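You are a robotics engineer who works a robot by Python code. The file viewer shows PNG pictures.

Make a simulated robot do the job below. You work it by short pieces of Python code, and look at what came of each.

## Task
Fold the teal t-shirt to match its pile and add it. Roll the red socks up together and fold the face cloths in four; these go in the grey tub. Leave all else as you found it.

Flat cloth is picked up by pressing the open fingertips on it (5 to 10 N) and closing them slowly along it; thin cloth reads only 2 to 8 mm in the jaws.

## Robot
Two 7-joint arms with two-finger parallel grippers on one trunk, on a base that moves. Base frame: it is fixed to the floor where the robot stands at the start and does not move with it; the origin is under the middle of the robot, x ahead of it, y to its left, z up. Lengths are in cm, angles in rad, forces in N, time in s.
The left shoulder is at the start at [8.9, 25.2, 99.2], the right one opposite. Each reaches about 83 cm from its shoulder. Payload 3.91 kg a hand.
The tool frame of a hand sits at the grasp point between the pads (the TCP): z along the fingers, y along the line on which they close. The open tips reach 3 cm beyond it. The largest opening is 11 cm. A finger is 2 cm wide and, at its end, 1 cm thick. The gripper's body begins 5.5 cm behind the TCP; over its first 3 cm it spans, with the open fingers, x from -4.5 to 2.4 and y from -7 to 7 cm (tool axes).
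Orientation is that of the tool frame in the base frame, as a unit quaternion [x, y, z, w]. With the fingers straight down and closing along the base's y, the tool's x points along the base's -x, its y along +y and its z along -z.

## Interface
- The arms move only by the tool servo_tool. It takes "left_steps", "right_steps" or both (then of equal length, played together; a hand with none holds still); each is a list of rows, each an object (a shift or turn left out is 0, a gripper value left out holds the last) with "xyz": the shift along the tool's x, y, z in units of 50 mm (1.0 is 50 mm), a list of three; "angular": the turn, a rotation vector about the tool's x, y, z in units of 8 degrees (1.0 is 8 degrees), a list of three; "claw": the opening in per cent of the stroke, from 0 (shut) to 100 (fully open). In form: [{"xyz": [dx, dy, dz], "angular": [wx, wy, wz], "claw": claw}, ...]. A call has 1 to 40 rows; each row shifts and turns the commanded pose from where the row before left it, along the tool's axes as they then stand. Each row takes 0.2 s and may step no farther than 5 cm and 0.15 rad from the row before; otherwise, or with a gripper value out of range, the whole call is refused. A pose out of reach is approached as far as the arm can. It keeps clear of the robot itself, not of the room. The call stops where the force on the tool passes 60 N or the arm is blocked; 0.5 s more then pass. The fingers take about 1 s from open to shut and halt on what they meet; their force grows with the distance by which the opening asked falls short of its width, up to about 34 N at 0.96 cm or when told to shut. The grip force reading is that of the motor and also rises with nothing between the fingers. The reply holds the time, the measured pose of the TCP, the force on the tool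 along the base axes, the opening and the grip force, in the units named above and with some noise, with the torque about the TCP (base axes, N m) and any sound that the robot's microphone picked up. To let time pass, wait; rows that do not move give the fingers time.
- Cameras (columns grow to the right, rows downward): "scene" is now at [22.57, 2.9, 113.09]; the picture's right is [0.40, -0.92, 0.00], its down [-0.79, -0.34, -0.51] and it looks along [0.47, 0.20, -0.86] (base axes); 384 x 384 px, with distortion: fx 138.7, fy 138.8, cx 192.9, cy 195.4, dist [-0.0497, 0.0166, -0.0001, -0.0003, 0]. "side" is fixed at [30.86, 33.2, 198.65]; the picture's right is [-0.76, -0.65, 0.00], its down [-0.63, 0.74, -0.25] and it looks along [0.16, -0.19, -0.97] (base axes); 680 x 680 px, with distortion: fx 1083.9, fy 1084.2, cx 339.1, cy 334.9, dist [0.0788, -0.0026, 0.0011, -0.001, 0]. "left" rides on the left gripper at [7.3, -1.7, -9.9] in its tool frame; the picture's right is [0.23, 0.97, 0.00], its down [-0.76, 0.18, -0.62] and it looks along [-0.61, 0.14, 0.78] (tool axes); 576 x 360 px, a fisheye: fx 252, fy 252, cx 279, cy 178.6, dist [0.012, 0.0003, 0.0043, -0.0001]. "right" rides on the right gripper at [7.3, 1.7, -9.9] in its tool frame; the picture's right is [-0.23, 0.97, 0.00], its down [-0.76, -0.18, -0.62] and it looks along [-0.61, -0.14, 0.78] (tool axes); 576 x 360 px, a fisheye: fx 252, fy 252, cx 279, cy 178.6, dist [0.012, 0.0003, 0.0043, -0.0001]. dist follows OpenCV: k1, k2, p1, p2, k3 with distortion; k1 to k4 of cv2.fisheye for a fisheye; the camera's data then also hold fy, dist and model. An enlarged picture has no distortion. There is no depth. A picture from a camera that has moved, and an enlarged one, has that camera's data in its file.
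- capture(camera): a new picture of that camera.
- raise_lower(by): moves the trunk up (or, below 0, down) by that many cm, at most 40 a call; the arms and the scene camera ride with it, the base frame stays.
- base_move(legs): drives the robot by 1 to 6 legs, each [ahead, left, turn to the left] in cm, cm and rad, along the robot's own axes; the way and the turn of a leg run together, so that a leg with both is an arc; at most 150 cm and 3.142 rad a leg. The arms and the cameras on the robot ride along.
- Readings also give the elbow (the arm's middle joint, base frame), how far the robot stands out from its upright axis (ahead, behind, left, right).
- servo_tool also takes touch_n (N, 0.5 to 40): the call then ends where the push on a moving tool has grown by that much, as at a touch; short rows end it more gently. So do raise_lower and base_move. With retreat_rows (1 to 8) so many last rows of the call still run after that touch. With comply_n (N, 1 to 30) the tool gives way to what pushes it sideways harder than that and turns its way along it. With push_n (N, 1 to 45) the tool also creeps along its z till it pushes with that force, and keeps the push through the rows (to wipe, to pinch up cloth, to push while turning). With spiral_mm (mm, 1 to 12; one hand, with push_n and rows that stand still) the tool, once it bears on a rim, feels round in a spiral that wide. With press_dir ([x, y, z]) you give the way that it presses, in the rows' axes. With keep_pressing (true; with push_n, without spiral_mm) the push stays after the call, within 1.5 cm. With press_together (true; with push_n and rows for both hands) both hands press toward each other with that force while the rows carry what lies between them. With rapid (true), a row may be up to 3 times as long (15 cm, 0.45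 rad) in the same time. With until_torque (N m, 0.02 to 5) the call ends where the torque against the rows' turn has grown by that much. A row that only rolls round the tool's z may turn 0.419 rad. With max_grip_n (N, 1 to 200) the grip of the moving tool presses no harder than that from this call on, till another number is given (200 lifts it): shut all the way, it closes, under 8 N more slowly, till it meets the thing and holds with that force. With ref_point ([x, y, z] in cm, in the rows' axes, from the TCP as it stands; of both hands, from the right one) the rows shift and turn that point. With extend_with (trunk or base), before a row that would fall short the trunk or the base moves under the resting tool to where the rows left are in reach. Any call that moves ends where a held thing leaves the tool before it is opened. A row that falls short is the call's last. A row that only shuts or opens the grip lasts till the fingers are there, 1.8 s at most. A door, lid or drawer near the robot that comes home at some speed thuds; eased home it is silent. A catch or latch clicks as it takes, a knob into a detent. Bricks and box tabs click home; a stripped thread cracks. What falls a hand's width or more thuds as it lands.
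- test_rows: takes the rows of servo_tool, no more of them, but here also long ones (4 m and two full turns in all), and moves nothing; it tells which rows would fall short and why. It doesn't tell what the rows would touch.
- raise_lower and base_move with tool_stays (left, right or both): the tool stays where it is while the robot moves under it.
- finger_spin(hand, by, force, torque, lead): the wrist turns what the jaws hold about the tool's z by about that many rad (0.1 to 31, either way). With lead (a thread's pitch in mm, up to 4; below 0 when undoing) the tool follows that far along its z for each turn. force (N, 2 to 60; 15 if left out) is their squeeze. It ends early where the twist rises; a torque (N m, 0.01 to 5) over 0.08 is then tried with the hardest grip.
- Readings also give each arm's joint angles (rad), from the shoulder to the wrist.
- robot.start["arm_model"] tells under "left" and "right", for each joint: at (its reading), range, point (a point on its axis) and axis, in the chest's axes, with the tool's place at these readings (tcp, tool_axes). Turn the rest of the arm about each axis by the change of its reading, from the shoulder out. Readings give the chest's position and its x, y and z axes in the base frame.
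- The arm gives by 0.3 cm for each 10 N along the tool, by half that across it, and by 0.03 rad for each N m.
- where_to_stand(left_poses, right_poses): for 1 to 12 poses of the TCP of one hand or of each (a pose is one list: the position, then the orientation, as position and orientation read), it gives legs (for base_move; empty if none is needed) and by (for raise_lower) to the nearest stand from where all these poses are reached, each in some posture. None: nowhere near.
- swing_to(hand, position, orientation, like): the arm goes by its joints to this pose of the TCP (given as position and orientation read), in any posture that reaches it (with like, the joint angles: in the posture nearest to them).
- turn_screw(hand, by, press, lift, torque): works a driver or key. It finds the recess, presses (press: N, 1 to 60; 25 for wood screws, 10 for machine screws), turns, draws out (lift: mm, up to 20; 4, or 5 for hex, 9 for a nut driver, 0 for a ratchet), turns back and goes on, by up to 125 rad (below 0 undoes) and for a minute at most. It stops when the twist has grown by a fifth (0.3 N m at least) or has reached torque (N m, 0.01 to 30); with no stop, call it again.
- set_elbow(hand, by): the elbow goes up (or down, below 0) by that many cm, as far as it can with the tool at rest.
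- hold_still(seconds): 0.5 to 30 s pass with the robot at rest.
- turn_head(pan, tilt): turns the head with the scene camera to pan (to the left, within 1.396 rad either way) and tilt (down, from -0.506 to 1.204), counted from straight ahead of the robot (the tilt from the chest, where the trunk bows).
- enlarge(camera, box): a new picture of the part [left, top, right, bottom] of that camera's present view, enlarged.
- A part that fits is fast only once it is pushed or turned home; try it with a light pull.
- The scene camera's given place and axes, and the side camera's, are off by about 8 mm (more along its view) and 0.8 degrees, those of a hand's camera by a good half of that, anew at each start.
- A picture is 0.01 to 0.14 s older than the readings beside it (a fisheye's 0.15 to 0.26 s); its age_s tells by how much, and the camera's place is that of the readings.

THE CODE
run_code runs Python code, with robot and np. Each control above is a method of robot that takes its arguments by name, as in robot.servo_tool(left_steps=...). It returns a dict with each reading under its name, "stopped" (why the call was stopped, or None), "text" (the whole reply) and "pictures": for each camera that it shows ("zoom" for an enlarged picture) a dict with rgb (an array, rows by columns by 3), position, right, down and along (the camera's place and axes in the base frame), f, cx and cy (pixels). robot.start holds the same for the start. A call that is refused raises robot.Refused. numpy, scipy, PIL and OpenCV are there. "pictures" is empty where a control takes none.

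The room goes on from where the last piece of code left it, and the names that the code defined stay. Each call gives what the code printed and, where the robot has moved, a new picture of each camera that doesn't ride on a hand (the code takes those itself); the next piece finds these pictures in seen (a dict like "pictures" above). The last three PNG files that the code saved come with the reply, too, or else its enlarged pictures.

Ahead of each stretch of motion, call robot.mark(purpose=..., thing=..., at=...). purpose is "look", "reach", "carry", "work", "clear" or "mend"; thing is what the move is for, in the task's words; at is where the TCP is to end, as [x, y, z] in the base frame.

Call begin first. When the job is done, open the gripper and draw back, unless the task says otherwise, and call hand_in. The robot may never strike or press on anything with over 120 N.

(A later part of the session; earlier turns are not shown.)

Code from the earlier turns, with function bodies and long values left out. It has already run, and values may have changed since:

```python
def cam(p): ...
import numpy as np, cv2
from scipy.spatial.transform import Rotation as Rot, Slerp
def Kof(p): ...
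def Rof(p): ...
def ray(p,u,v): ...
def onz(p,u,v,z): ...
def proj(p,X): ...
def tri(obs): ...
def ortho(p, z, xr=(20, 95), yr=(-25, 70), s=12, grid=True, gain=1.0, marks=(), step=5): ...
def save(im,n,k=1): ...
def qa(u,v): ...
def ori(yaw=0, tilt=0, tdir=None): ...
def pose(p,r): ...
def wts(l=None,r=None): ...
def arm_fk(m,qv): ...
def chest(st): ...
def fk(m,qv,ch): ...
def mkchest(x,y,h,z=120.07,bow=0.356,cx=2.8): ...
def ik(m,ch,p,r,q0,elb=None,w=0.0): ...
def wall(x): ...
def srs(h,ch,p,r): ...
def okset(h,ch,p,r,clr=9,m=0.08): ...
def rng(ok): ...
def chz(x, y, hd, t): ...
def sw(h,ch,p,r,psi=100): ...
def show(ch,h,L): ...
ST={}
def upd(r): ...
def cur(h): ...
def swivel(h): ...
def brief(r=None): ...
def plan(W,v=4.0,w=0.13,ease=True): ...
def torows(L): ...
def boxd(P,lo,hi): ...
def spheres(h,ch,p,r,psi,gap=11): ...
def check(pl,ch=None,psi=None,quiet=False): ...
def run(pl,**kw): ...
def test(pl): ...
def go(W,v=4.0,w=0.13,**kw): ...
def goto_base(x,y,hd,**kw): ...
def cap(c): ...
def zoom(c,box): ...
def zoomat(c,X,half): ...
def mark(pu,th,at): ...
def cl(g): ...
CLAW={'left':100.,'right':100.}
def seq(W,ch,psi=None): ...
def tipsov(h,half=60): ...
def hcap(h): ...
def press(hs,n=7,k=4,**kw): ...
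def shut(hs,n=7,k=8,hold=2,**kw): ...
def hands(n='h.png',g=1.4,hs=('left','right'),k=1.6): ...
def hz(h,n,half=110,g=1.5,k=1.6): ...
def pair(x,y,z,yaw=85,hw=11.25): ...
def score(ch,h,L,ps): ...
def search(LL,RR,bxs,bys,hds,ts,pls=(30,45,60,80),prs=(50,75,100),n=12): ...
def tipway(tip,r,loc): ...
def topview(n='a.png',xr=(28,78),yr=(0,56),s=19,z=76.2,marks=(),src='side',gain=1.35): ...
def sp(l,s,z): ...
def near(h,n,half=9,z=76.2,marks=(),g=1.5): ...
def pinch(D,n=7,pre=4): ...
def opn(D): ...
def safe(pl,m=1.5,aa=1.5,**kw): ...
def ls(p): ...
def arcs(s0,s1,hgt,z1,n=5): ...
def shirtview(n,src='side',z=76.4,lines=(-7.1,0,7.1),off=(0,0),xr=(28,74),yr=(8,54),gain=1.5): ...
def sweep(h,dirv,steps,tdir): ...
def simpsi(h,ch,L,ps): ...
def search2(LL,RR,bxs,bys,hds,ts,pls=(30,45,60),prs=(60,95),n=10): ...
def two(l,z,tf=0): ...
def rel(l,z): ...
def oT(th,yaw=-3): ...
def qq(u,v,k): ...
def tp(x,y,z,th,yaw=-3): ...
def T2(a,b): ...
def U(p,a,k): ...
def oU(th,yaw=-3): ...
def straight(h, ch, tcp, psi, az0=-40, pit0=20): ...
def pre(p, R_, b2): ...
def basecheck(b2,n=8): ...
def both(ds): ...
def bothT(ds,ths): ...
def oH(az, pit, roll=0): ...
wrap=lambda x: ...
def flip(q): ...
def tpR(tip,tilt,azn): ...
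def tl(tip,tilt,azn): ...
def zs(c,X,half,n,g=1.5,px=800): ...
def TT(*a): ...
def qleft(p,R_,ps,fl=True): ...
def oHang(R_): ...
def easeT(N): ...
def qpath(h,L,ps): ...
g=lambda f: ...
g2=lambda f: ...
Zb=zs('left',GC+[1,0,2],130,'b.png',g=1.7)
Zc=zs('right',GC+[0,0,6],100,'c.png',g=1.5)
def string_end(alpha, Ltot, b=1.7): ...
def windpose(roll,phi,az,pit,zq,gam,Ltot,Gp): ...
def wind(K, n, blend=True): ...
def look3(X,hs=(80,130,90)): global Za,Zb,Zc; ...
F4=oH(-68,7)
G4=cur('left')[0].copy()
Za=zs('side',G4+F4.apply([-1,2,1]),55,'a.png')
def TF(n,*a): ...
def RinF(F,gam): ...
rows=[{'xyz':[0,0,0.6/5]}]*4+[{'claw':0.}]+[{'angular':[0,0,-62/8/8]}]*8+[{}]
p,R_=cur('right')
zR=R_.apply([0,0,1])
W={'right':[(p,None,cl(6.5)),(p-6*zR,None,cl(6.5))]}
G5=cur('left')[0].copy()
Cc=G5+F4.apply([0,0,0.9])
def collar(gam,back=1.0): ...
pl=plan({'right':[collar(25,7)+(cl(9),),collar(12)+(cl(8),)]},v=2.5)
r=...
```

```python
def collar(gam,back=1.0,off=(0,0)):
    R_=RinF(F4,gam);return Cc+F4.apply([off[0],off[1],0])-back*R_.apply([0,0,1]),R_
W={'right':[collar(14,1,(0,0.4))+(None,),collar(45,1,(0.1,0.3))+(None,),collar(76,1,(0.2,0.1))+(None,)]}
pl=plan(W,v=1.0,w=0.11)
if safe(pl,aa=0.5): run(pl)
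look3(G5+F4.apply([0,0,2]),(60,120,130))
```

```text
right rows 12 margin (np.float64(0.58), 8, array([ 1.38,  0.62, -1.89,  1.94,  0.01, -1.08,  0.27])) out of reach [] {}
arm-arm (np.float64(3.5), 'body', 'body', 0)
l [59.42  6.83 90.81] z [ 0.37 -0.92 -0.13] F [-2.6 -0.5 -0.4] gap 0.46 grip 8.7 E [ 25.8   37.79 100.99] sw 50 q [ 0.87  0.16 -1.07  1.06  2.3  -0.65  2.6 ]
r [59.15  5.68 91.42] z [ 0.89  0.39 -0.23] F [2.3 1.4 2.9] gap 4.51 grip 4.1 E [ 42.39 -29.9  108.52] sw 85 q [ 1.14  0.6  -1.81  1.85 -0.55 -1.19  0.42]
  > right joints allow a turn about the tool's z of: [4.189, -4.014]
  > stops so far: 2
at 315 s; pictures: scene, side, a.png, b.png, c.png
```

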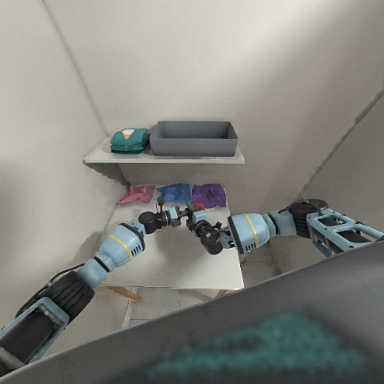

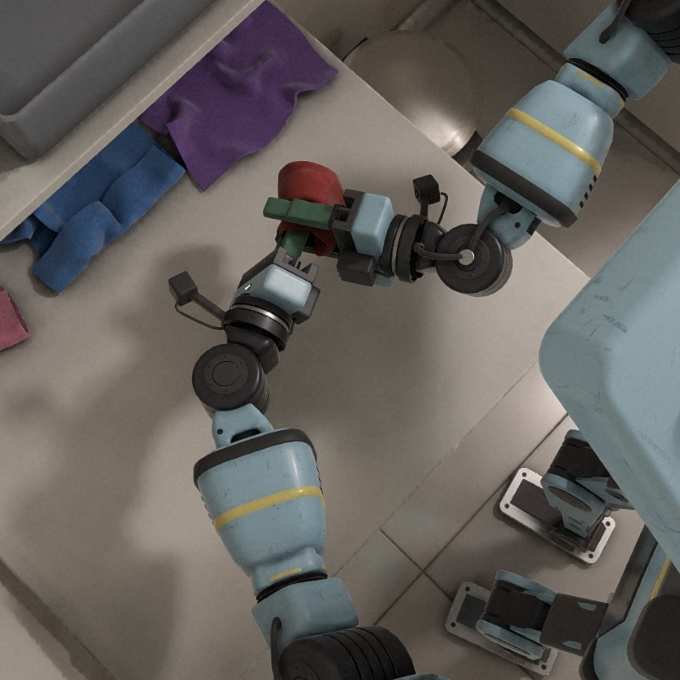

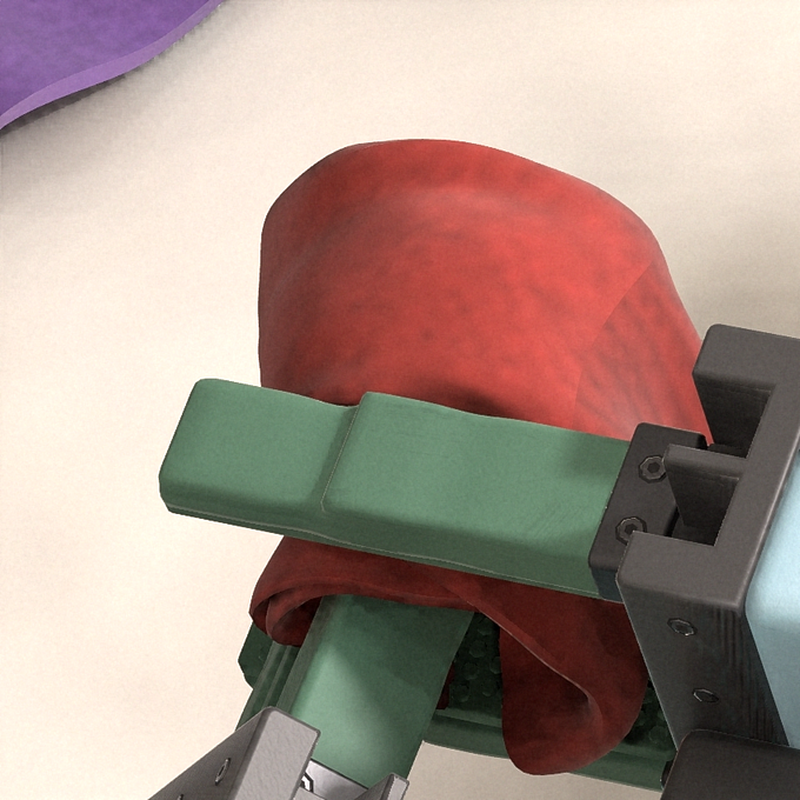

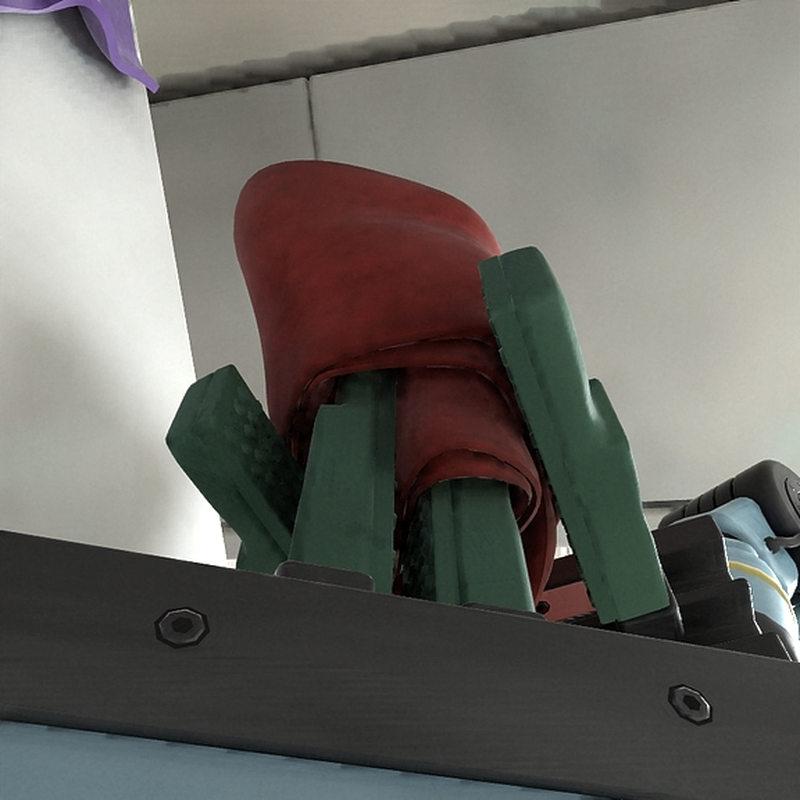

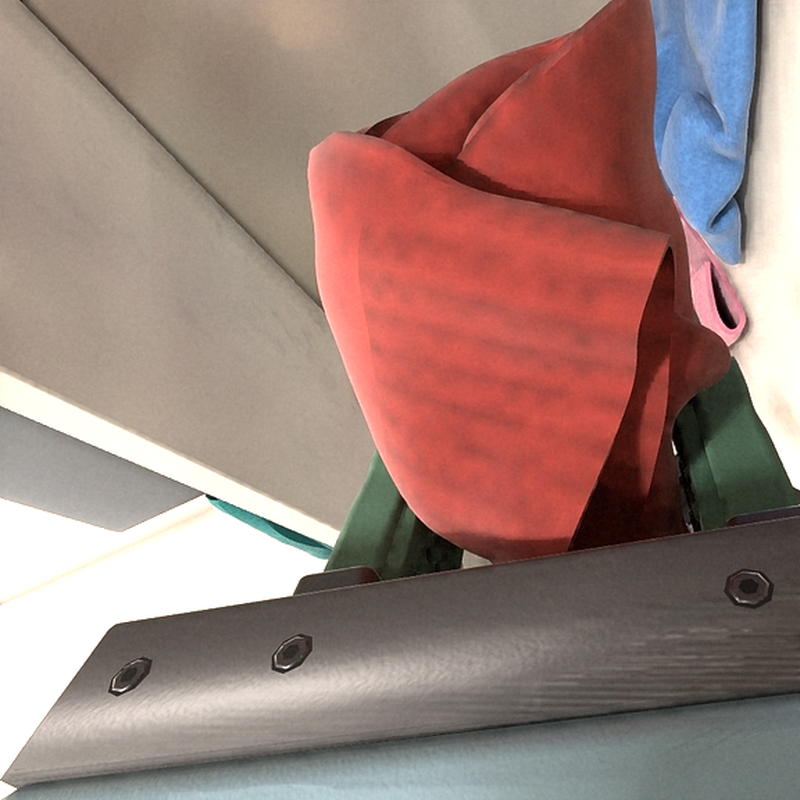

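```python
p,R_=cur('right');zR=R_.apply([0,0,1]);yR=R_.apply([0,1,0])
CLAW['right']=cl(4.5)
W={'right':[(p+0.8*yR,None,cl(9)),(p-7*zR+1.2*yR+F4.apply([0,0,1]),None,cl(9)),(p-9*zR+F4.apply([3,0,5]),RinF(F4,55),cl(7))]}
pl=plan(W,v=[0.5,2.5,3])
if safe(pl,aa=0.5):
    mark('clear','red socks',W['right'][-1][0]); run(pl,max_grip_n=200)
look3(G5+F4.apply([0,0,2]),(60,120,110))
```

```text
right rows 9 margin (np.float64(0.21), 9, array([ 1.1 ,  0.96, -1.57,  2.31, -0.02, -1.15,  0.01])) out of reach [] {}
arm-arm (np.float64(3.2), 'body', 'body', 2)
l [59.52  6.86 90.84] z [ 0.37 -0.92 -0.12] F [ 0.3  0.4 -0.5] gap 0.46 grip 9.5 E [ 25.8   37.79 100.99] sw 50 q [ 0.88  0.16 -1.07  1.06  2.3  -0.65  2.6 ]
r [53.08 -2.76 95.77] z [ 0.73  0.37 -0.57] F [0.  0.3 0.4] gap 6.97 grip 0.1 E [ 40.41 -39.29 115.59] sw 95 q [ 1.31  0.94 -1.81  2.31 -0.02 -1.15  0.15]
  > right joints allow a turn about the tool's z of: [4.538, -3.665]
  > stops so far: 2
at 317 s; pictures: scene, side, a.png, b.png, c.png
```

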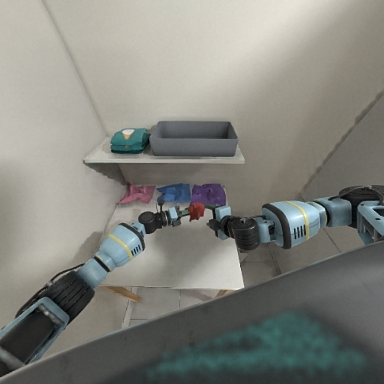

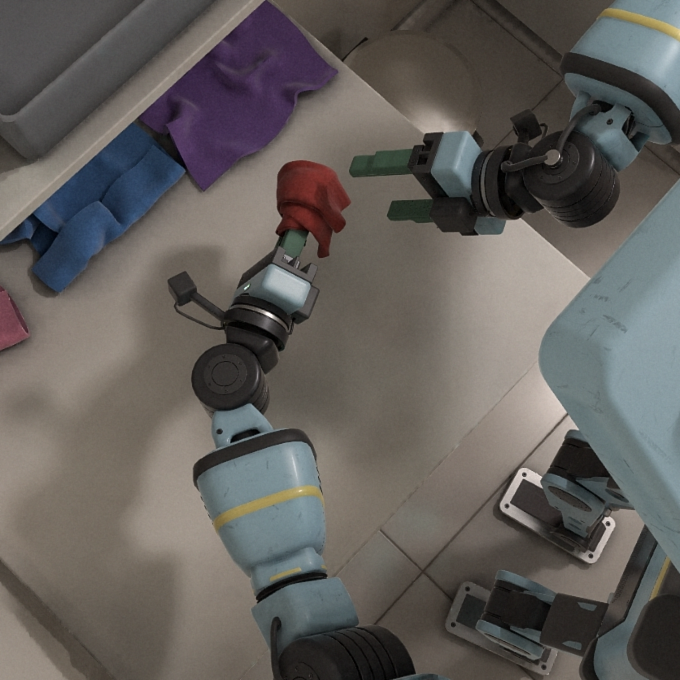

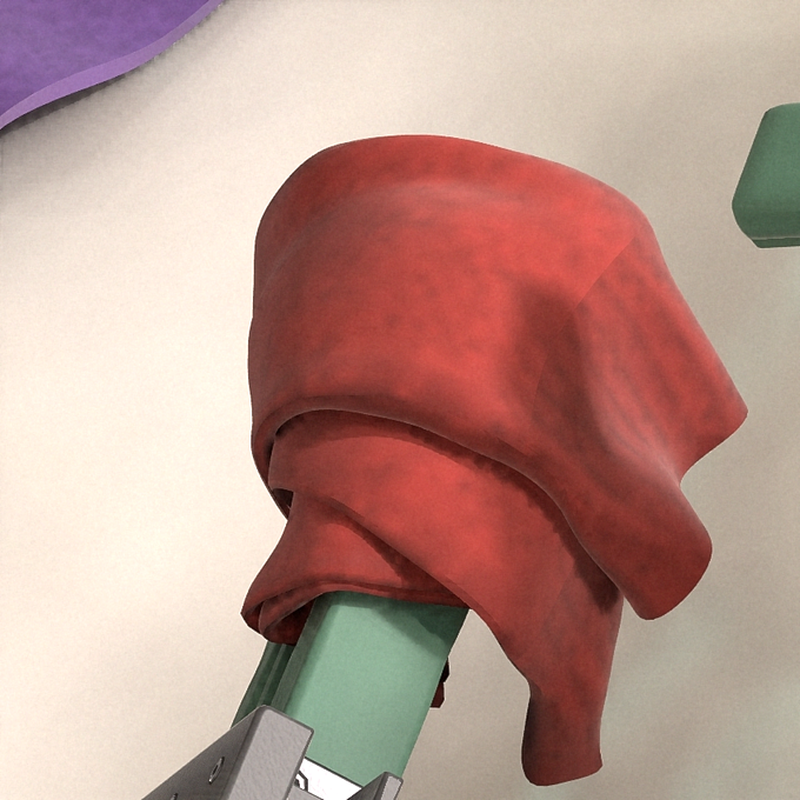

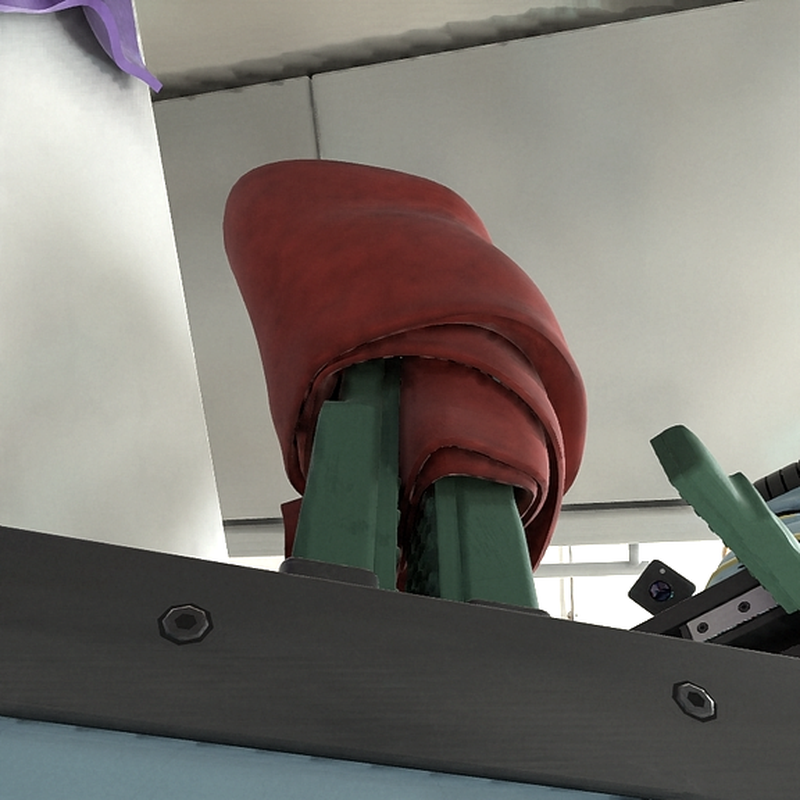

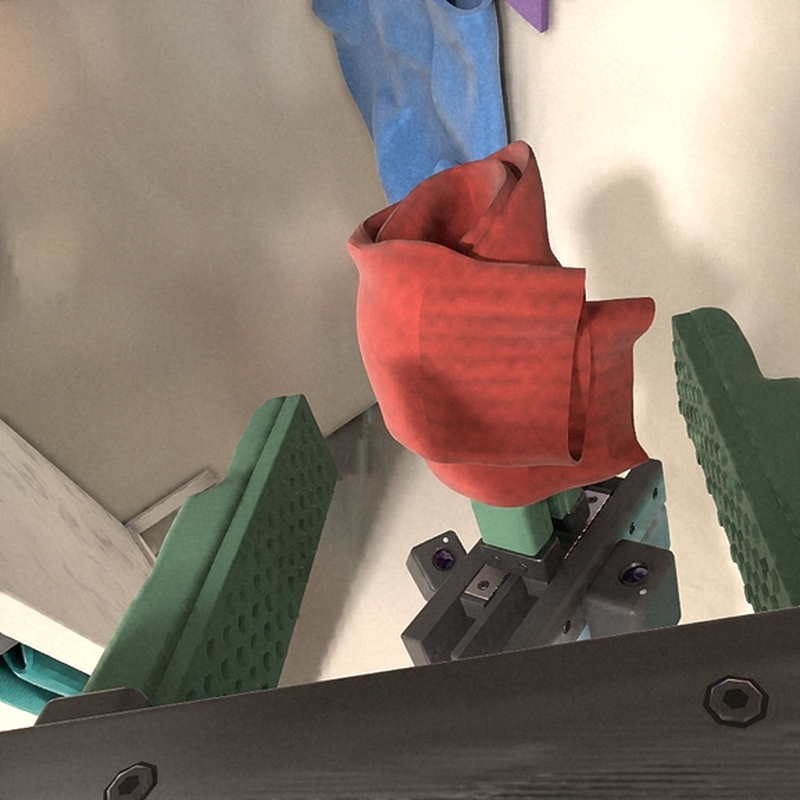

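```python
G6=np.array([55.5,5.2,79.7]);R6=oH(-68,20,23)
def fork(back=0,Z=-3.27,lean=15,Y=0.):
    l=np.radians(lean);zR=np.array([-np.cos(l),0,-np.sin(l)]);xR=np.array([-np.sin(l),0,np.cos(l)])
    R_=R6*Rot.from_matrix(np.stack([xR,np.cross(zR,xR),zR],1))
    return G6+R6.apply(np.array([1.6,Y,Z])-back*zR),R_
pf,Rf=fork(7,-2.8);print(pf,Rf.apply([0,0,1]))
pr,Rr=cur('right');sl=Slerp([0,1],Rot.concatenate([Rr,Rf]))
W={'left':[((59,6.5,84.5),oH(-68,15,-35),None),((57.6,6,81.2),oH(-68,20,-3),None),(G6,R6,None)],
   'right':[((52,-3.5,95),sl(0.35),None),((52,-1.5,92.5),sl(0.7),None),(pf,Rf,cl(5.6))]}
pl=plan(W,v=2.5,w=0.12);c=check(pl);test(pl)
print(qpath('left',pl['left'],65)[[0,-1]].round(2))
```

```text
[53.11  2.4  87.27] [ 0.14  0.65 -0.75]
left rows 15 margin (np.float64(0.4), 0, array([ 0.88,  0.17, -1.08,  1.06,  2.32, -0.65,  2.6 ])) out of reach [] {'table': (0.3, 'body', 15)}
right rows 15 margin (np.float64(0.2), 3, array([ 1.35,  1.01, -1.82,  2.32,  0.1 , -1.01,  0.13])) out of reach [] {}
arm-arm (np.float64(8.0), 'cam', 'body', 15)
every row is in reach
[[  1.     0.21  -1.33   1.06   2.7   -0.57   2.4   27.8   39.57 103.67]
 [  0.91   0.14  -1.42   0.93   2.52  -0.49   0.88  26.26  36.65 101.08]]
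at 317 s; pictures: scene, side
```

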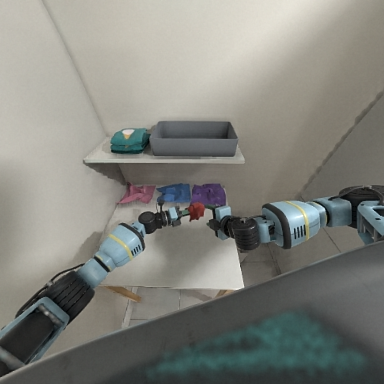

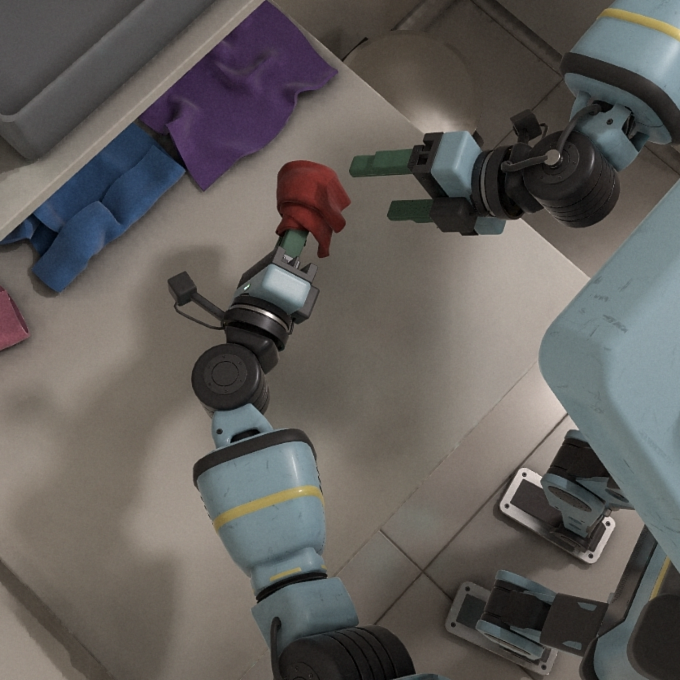

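```python
G6=np.array([55.5,5.2,79.9]);pf,Rf=fork(7,-2.8)
W['left'][-1]=(G6,R6,None);W['right'][-1]=(pf,Rf,cl(5.6))
pl=plan(W,v=2.5,w=0.12)
mark('carry','red socks',G6); run(pl)
look3(G6+R6.apply([0,0,1]),(70,130,130))
```

```text
l [55.52  5.23 79.95] z [ 0.35 -0.87 -0.34] F [ 0.3  0.5 -0.4] gap 0.46 grip 9.1 E [23.1  34.41 97.9 ] sw 40 q [ 0.73  0.08 -1.    0.96  1.92 -0.64  1.13]
r [53.09  2.35 87.49] z [ 0.15  0.65 -0.74] F [-0.2  0.2  0.6] gap 5.51 grip 0.0 E [ 44.71 -34.71 119.31] sw 110 q [ 1.57  0.78 -2.11  1.87  0.93 -0.27 -0.23]
  > left joints allow a turn about the tool's z of: [4.189, -2.269]
  > right joints allow a turn about the tool's z of: [3.84, -4.538]
  > stops so far: 2
at 321 s; pictures: scene, side, a.png, b.png, c.png
```

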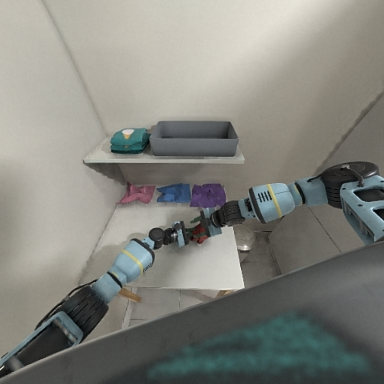

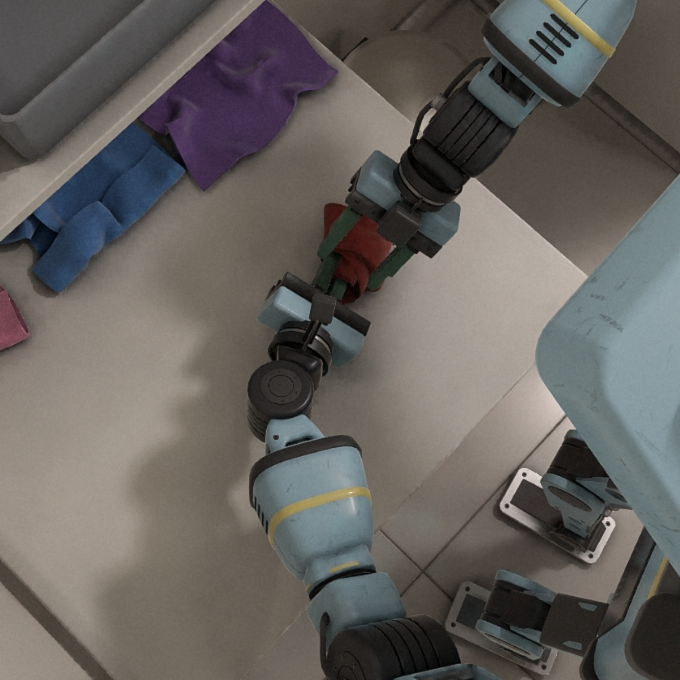

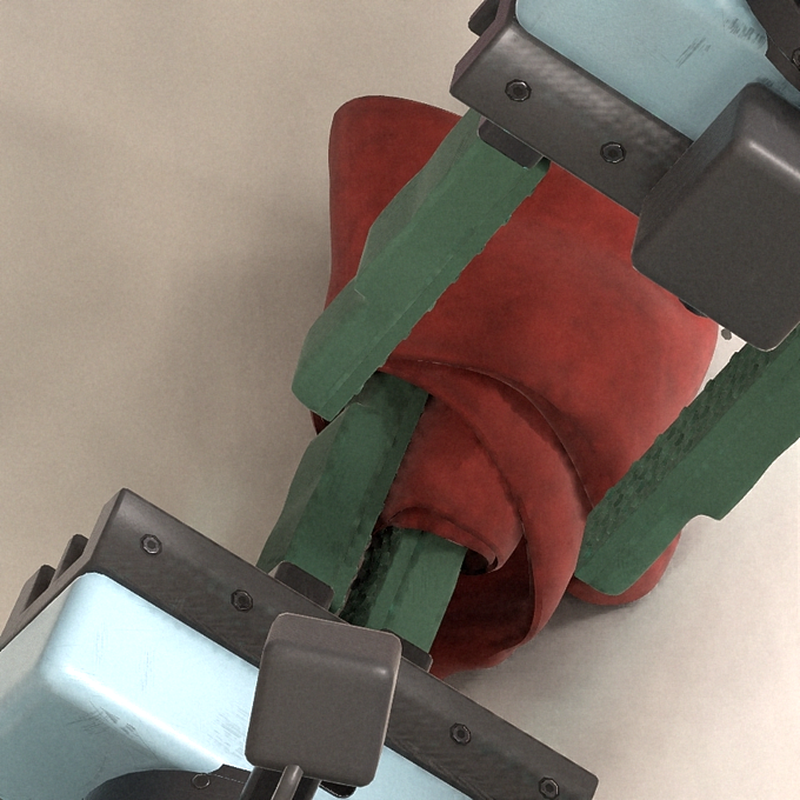

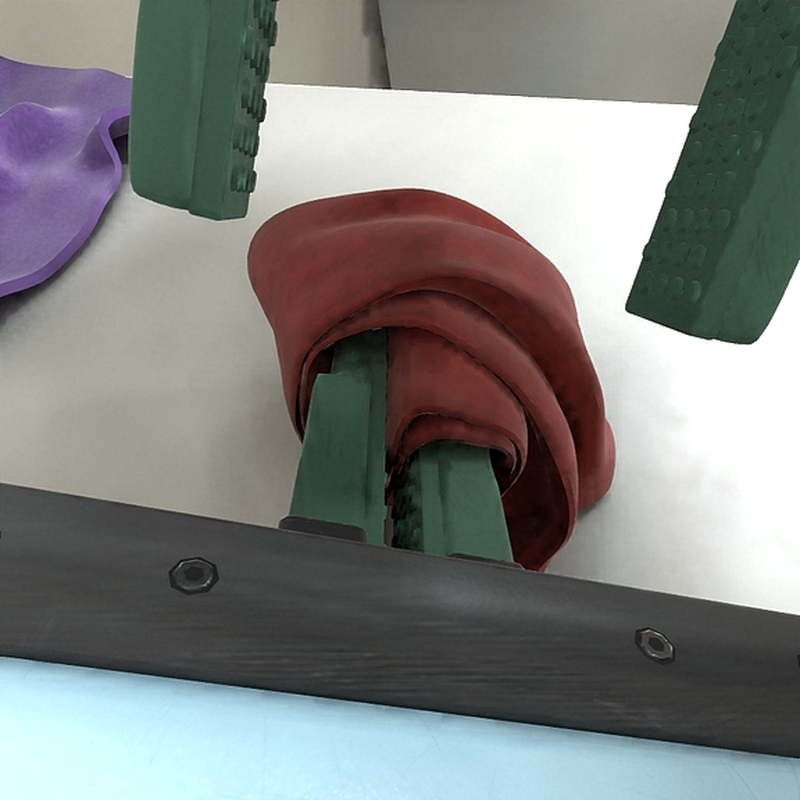

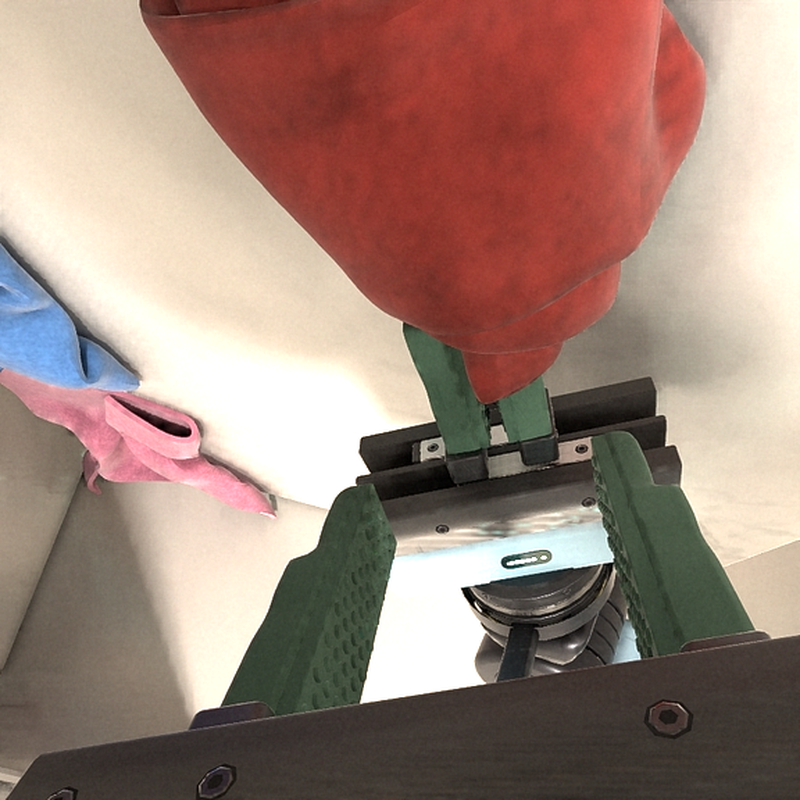

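```python
def drawf(Z,h,g=1.7):
    im=cv2.resize(np.clip(Z['rgb']*g,0,255).astype(np.uint8),(800,800));
    for h in('left','right'):
        p,R_=cur(h);gp=ST[h+'_finger_gap']/2
        for s in(-1,1):
            P=np.array([[-1,gp,3],[1,gp,3],[1,gp+1,3],[-1,gp+1,3],[-1,gp,3],[-1,gp,-5.5],[1,gp,-5.5],[1,gp,3]])*[1,s,1]
            cv2.polylines(im,[((proj(Z,p+R_.apply(P))+.5)*Z['k']).astype(np.int32)],False,(255,255,0) if h=='left' else (255,0,255),1)
    return im
save(drawf(Zb,'right'),'a.png');save(drawf(Zc,'left',1.5),'b.png');save(drawf(Za,'left',1.5),'c.png')
```

```text
at 321 s; pictures: a.png, b.png, c.png
```

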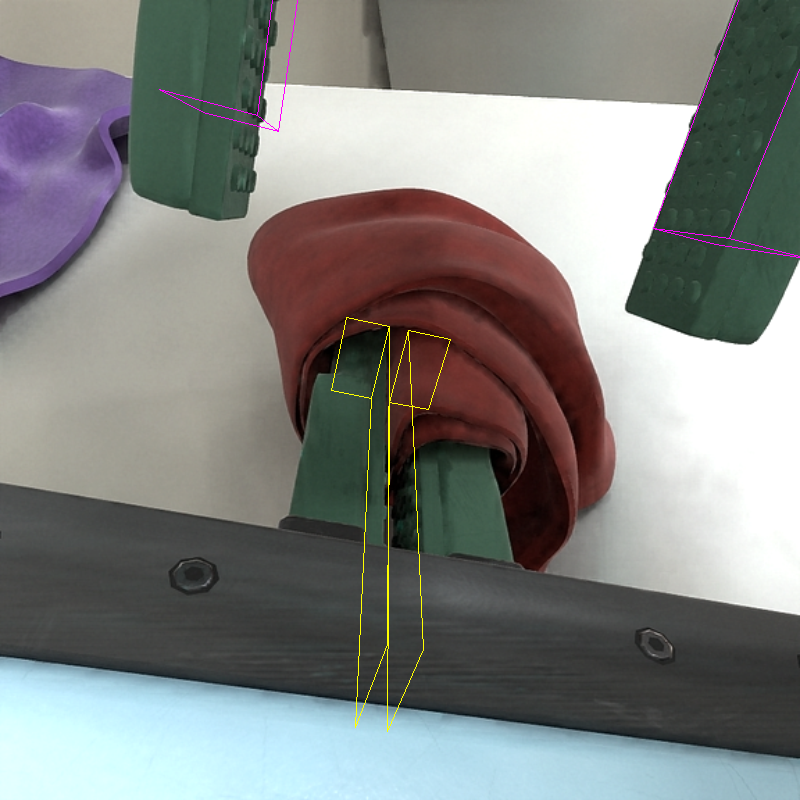

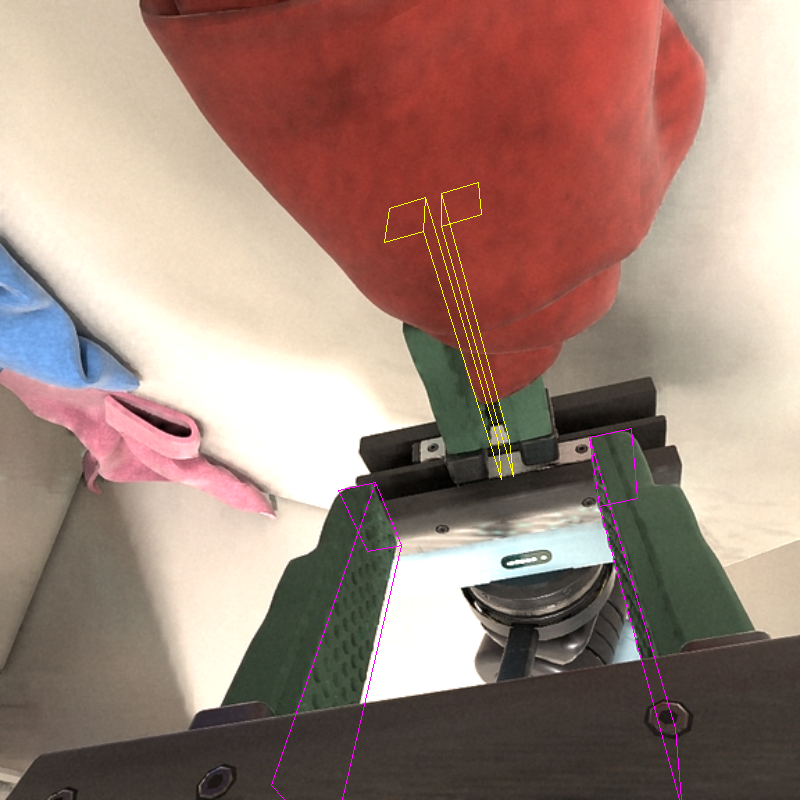

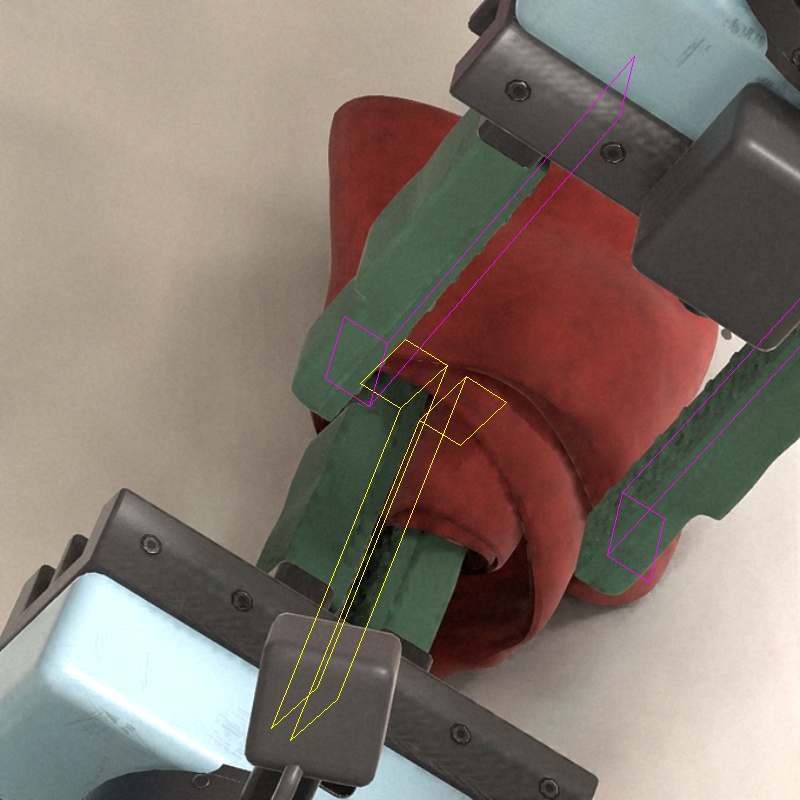

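```python
pf1,_=fork(0.5,-2.75)
pl=plan({'right':[(fork(3.5,-2.85)[0],Rf,cl(5.0)),(pf1,Rf,cl(5.0))]},v=1.2)
c=check(pl);test(pl)
mark('work','red socks',pf1); run(pl,touch_n=6)
look3(G6+R6.apply([0,0,-1]),(60,130,130))
```

```text
right rows 7 margin (np.float64(0.46), 0, array([ 1.56,  0.79, -2.1 ,  1.87,  0.93, -0.28, -0.24])) out of reach [] {}
arm-arm (np.float64(3.5), 'cam', 'body', 7)
every row is in reach
l [55.5   5.24 79.95] z [ 0.35 -0.87 -0.34] F [ 0.3  1.1 -0.3] gap 0.46 grip 9.3 E [23.1  34.41 97.9 ] sw 40 q [ 0.73  0.08 -1.    0.96  1.92 -0.64  1.13]
r [54.02  6.57 82.56] z [ 0.15  0.65 -0.75] F [-0.3 -0.6  0.8] gap 5.1 grip 0.1 E [ 45.7  -29.79 115.31] sw 110 q [ 1.43  0.62 -2.05  1.67  0.89 -0.26 -0.21]
  > right joints allow a turn about the tool's z of: [4.538, -4.887]
  > stops so far: 2
at 324 s; pictures: scene, side, a.png, b.png, c.png
```

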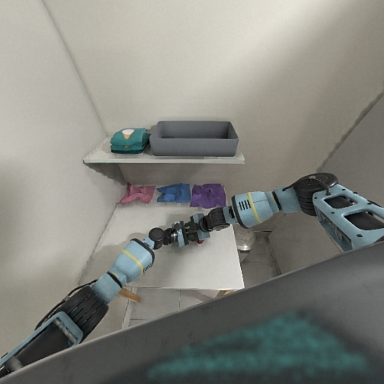

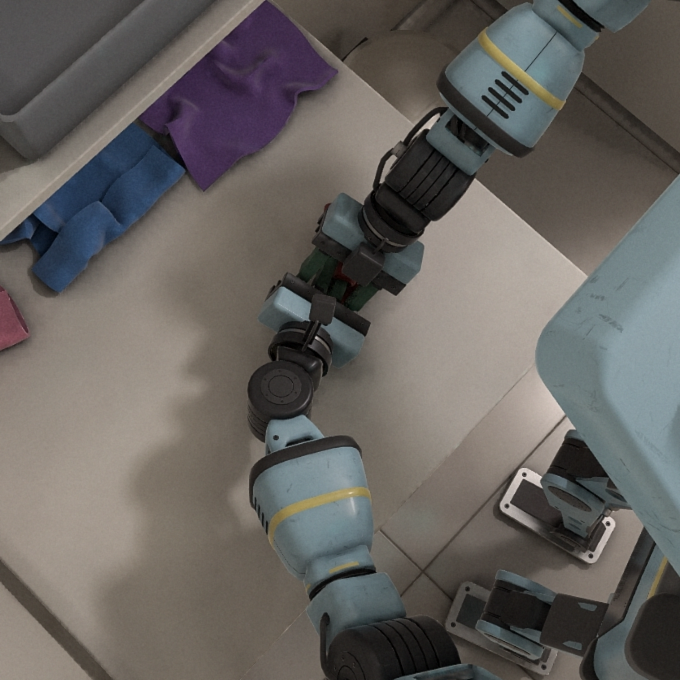

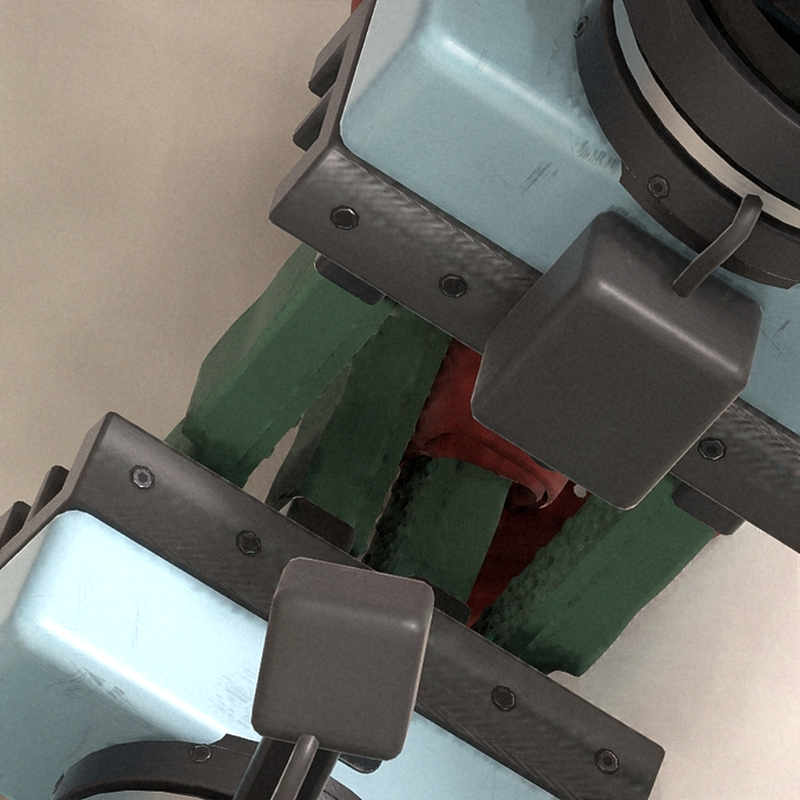

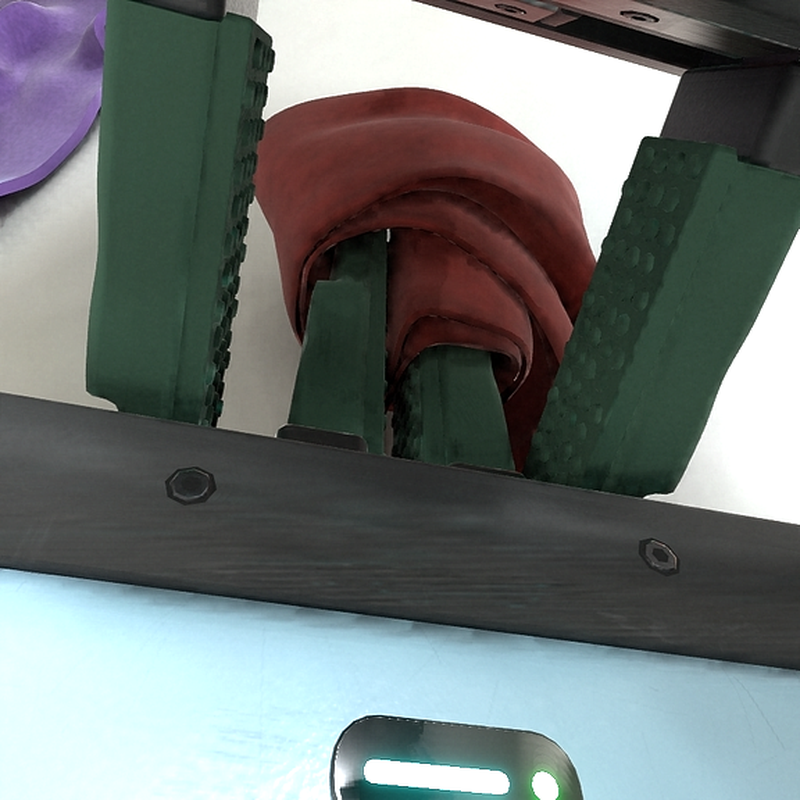

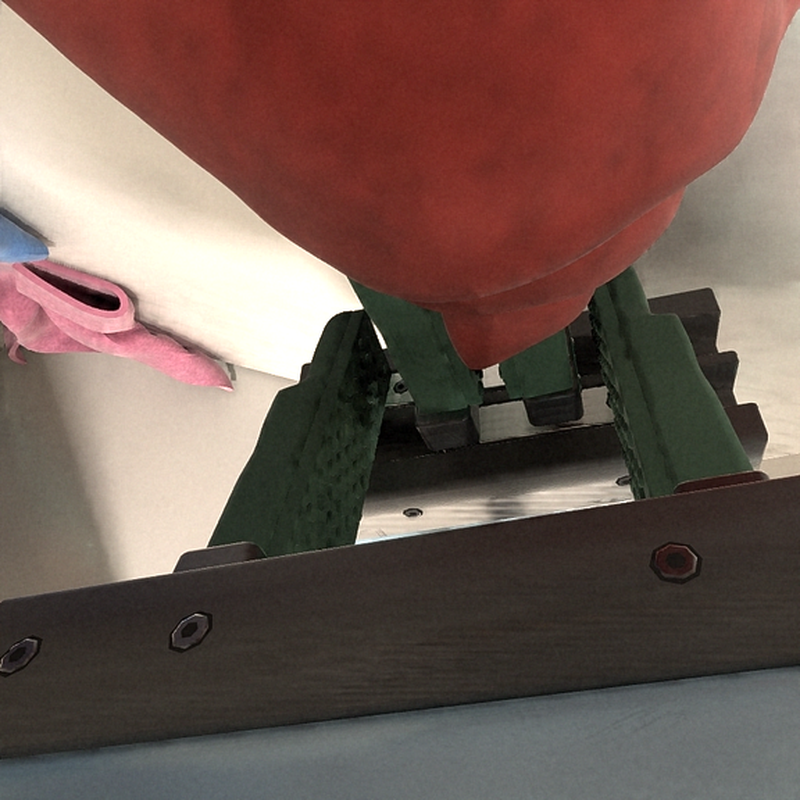

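```python
r=upd(robot.servo_tool(left_steps=[{'claw':cl(1.2)}],max_grip_n=200));CLAW['left']=cl(1.2)
r=upd(robot.servo_tool(right_steps=[{'claw':cl(2.0)},{}],max_grip_n=2.5));CLAW['right']=cl(2.0);brief(r)
r=upd(robot.servo_tool(left_steps=[{'xyz':[0,0,-0.35/5]}]*9+[{}]));brief(r)
look3(G6+R6.apply([0,0,-1]),(60,130,130))
```

```text
l [55.58  5.26 79.95] z [ 0.35 -0.87 -0.34] F [ 2.8  1.  -0.6] gap 1.05 grip 0.0 E [23.1  34.41 97.9 ] sw 40 q [ 0.73  0.08 -1.    0.95  1.93 -0.65  1.13]
r [53.99  6.57 82.54] z [ 0.14  0.64 -0.75] F [-2.8 -0.2  0.9] gap 4.02 grip 3.3 E [ 45.8  -29.8  115.32] sw 110 q [ 1.44  0.62 -2.06  1.67  0.9  -0.25 -0.21]
  > right joints allow a turn about the tool's z of: [4.538, -4.887]
  > stops so far: 2
l [54.49  7.71 81.12] z [ 0.35 -0.87 -0.34] F [ 4.5 -3.1 -0.6] gap 1.03 grip 0.1 E [21.79 37.38 97.71] sw 45 q [ 0.72  0.18 -1.01  1.09  1.9  -0.64  1.2 ]
r [53.84  6.84 82.62] z [ 0.14  0.65 -0.75] F [-4.7  3.9  0.2] gap 4.02 grip 3.5 E [ 45.9  -29.61 115.39] sw 110 q [ 1.44  0.61 -2.07  1.67  0.91 -0.24 -0.21]
  > left joints allow a turn about the tool's z of: [4.189, -2.269]
  > stops so far: 2
at 336 s; pictures: scene, side, a.png, b.png, c.png
```

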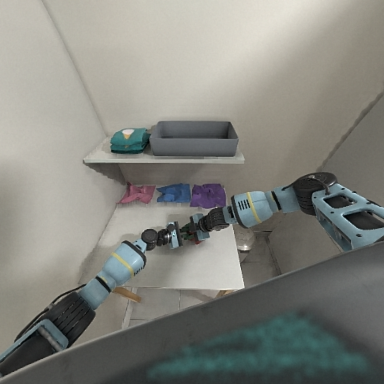

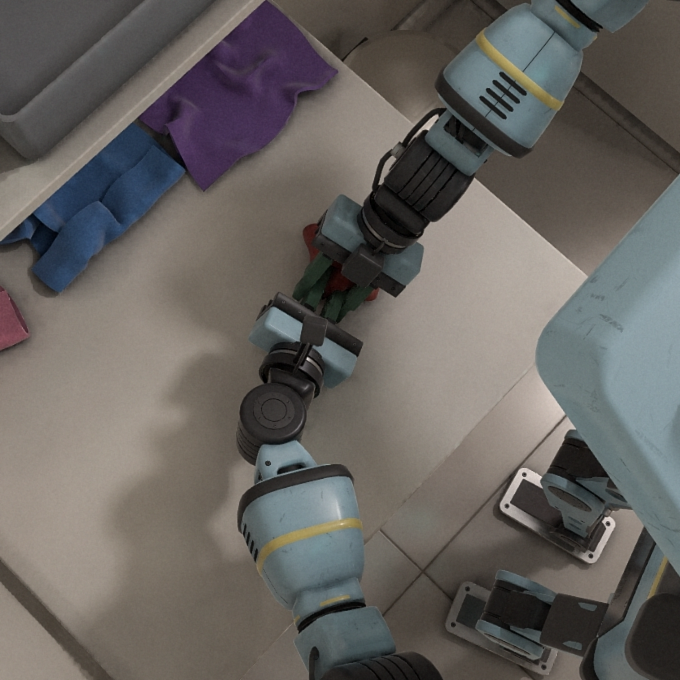

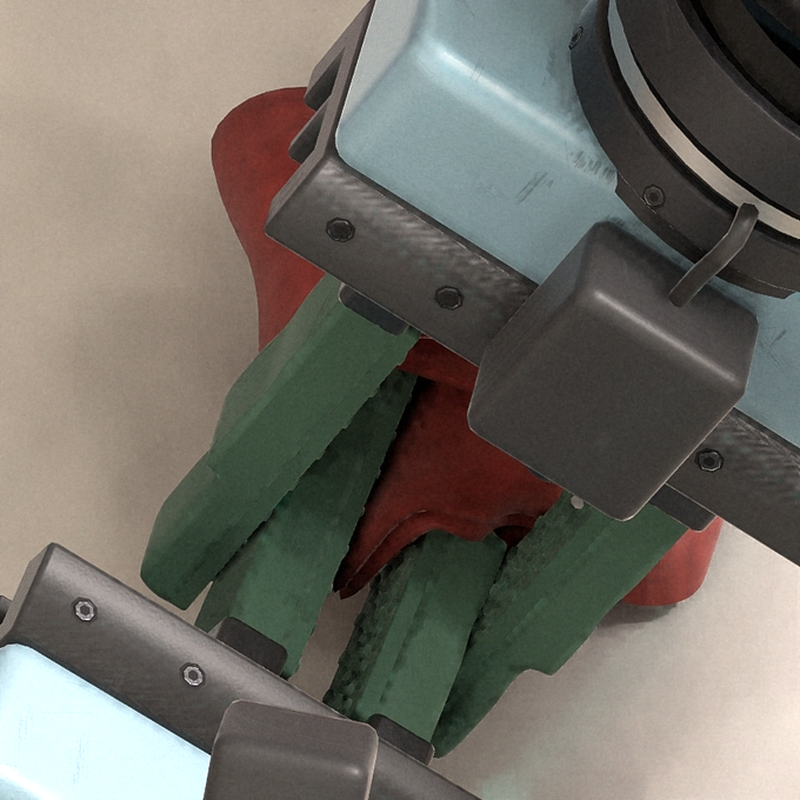

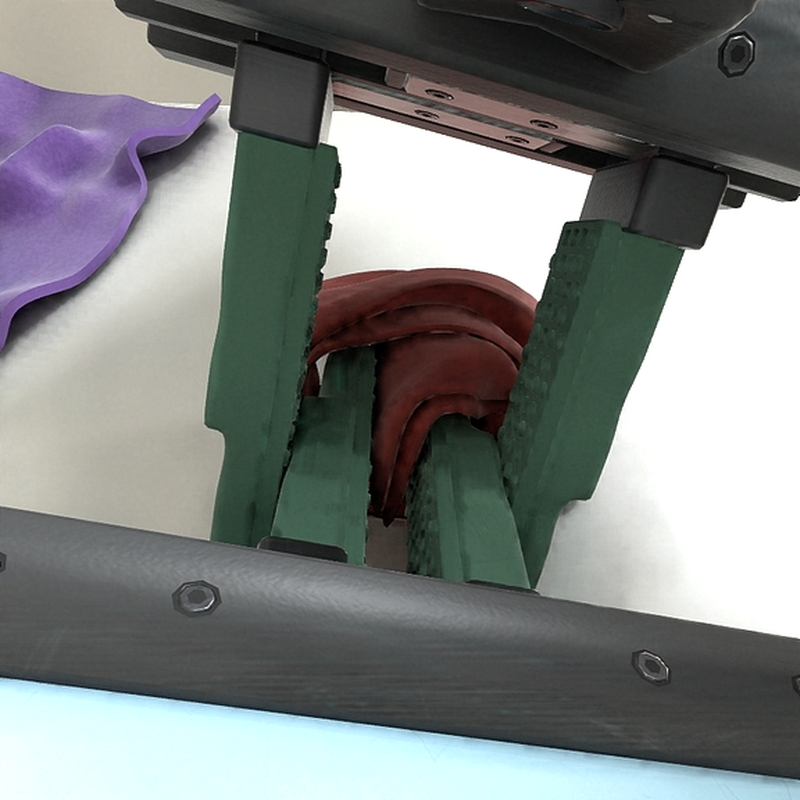

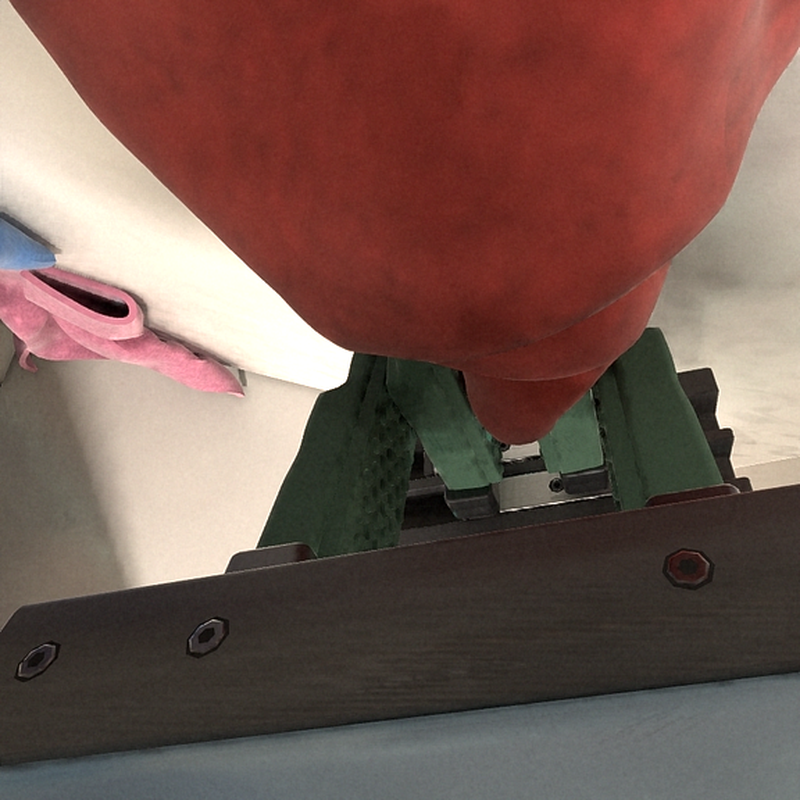

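```python
n=14
r=upd(robot.servo_tool(left_steps=[{'xyz':[0,0,-0.3/5]}]*n,right_steps=[{'claw':cl(2.6)}]+[{}]*(n-1)));CLAW['right']=cl(2.6);brief(r)
look3(G6+R6.apply([0,0,-2]),(60,110,130))
```

```text
l [52.9  11.55 82.44] z [ 0.35 -0.87 -0.34] F [ 0.8 -0.1 -0.8] gap 1.05 grip 0.1 E [19.79 41.28 97.9 ] sw 50 q [ 0.69  0.3  -1.    1.25  1.89 -0.65  1.27]
r [53.76  6.85 82.57] z [ 0.14  0.65 -0.74] F [-0.9  0.6  0.6] gap 3.1 grip 3.5 E [ 45.79 -29.61 115.3 ] sw 110 q [ 1.44  0.61 -2.06  1.67  0.9  -0.24 -0.21]
  > left joints allow a turn about the tool's z of: [4.189, -2.269]
  > right joints allow a turn about the tool's z of: [4.538, -4.712]
  > stops so far: 2
at 343 s; pictures: scene, side, a.png, b.png, c.png
```

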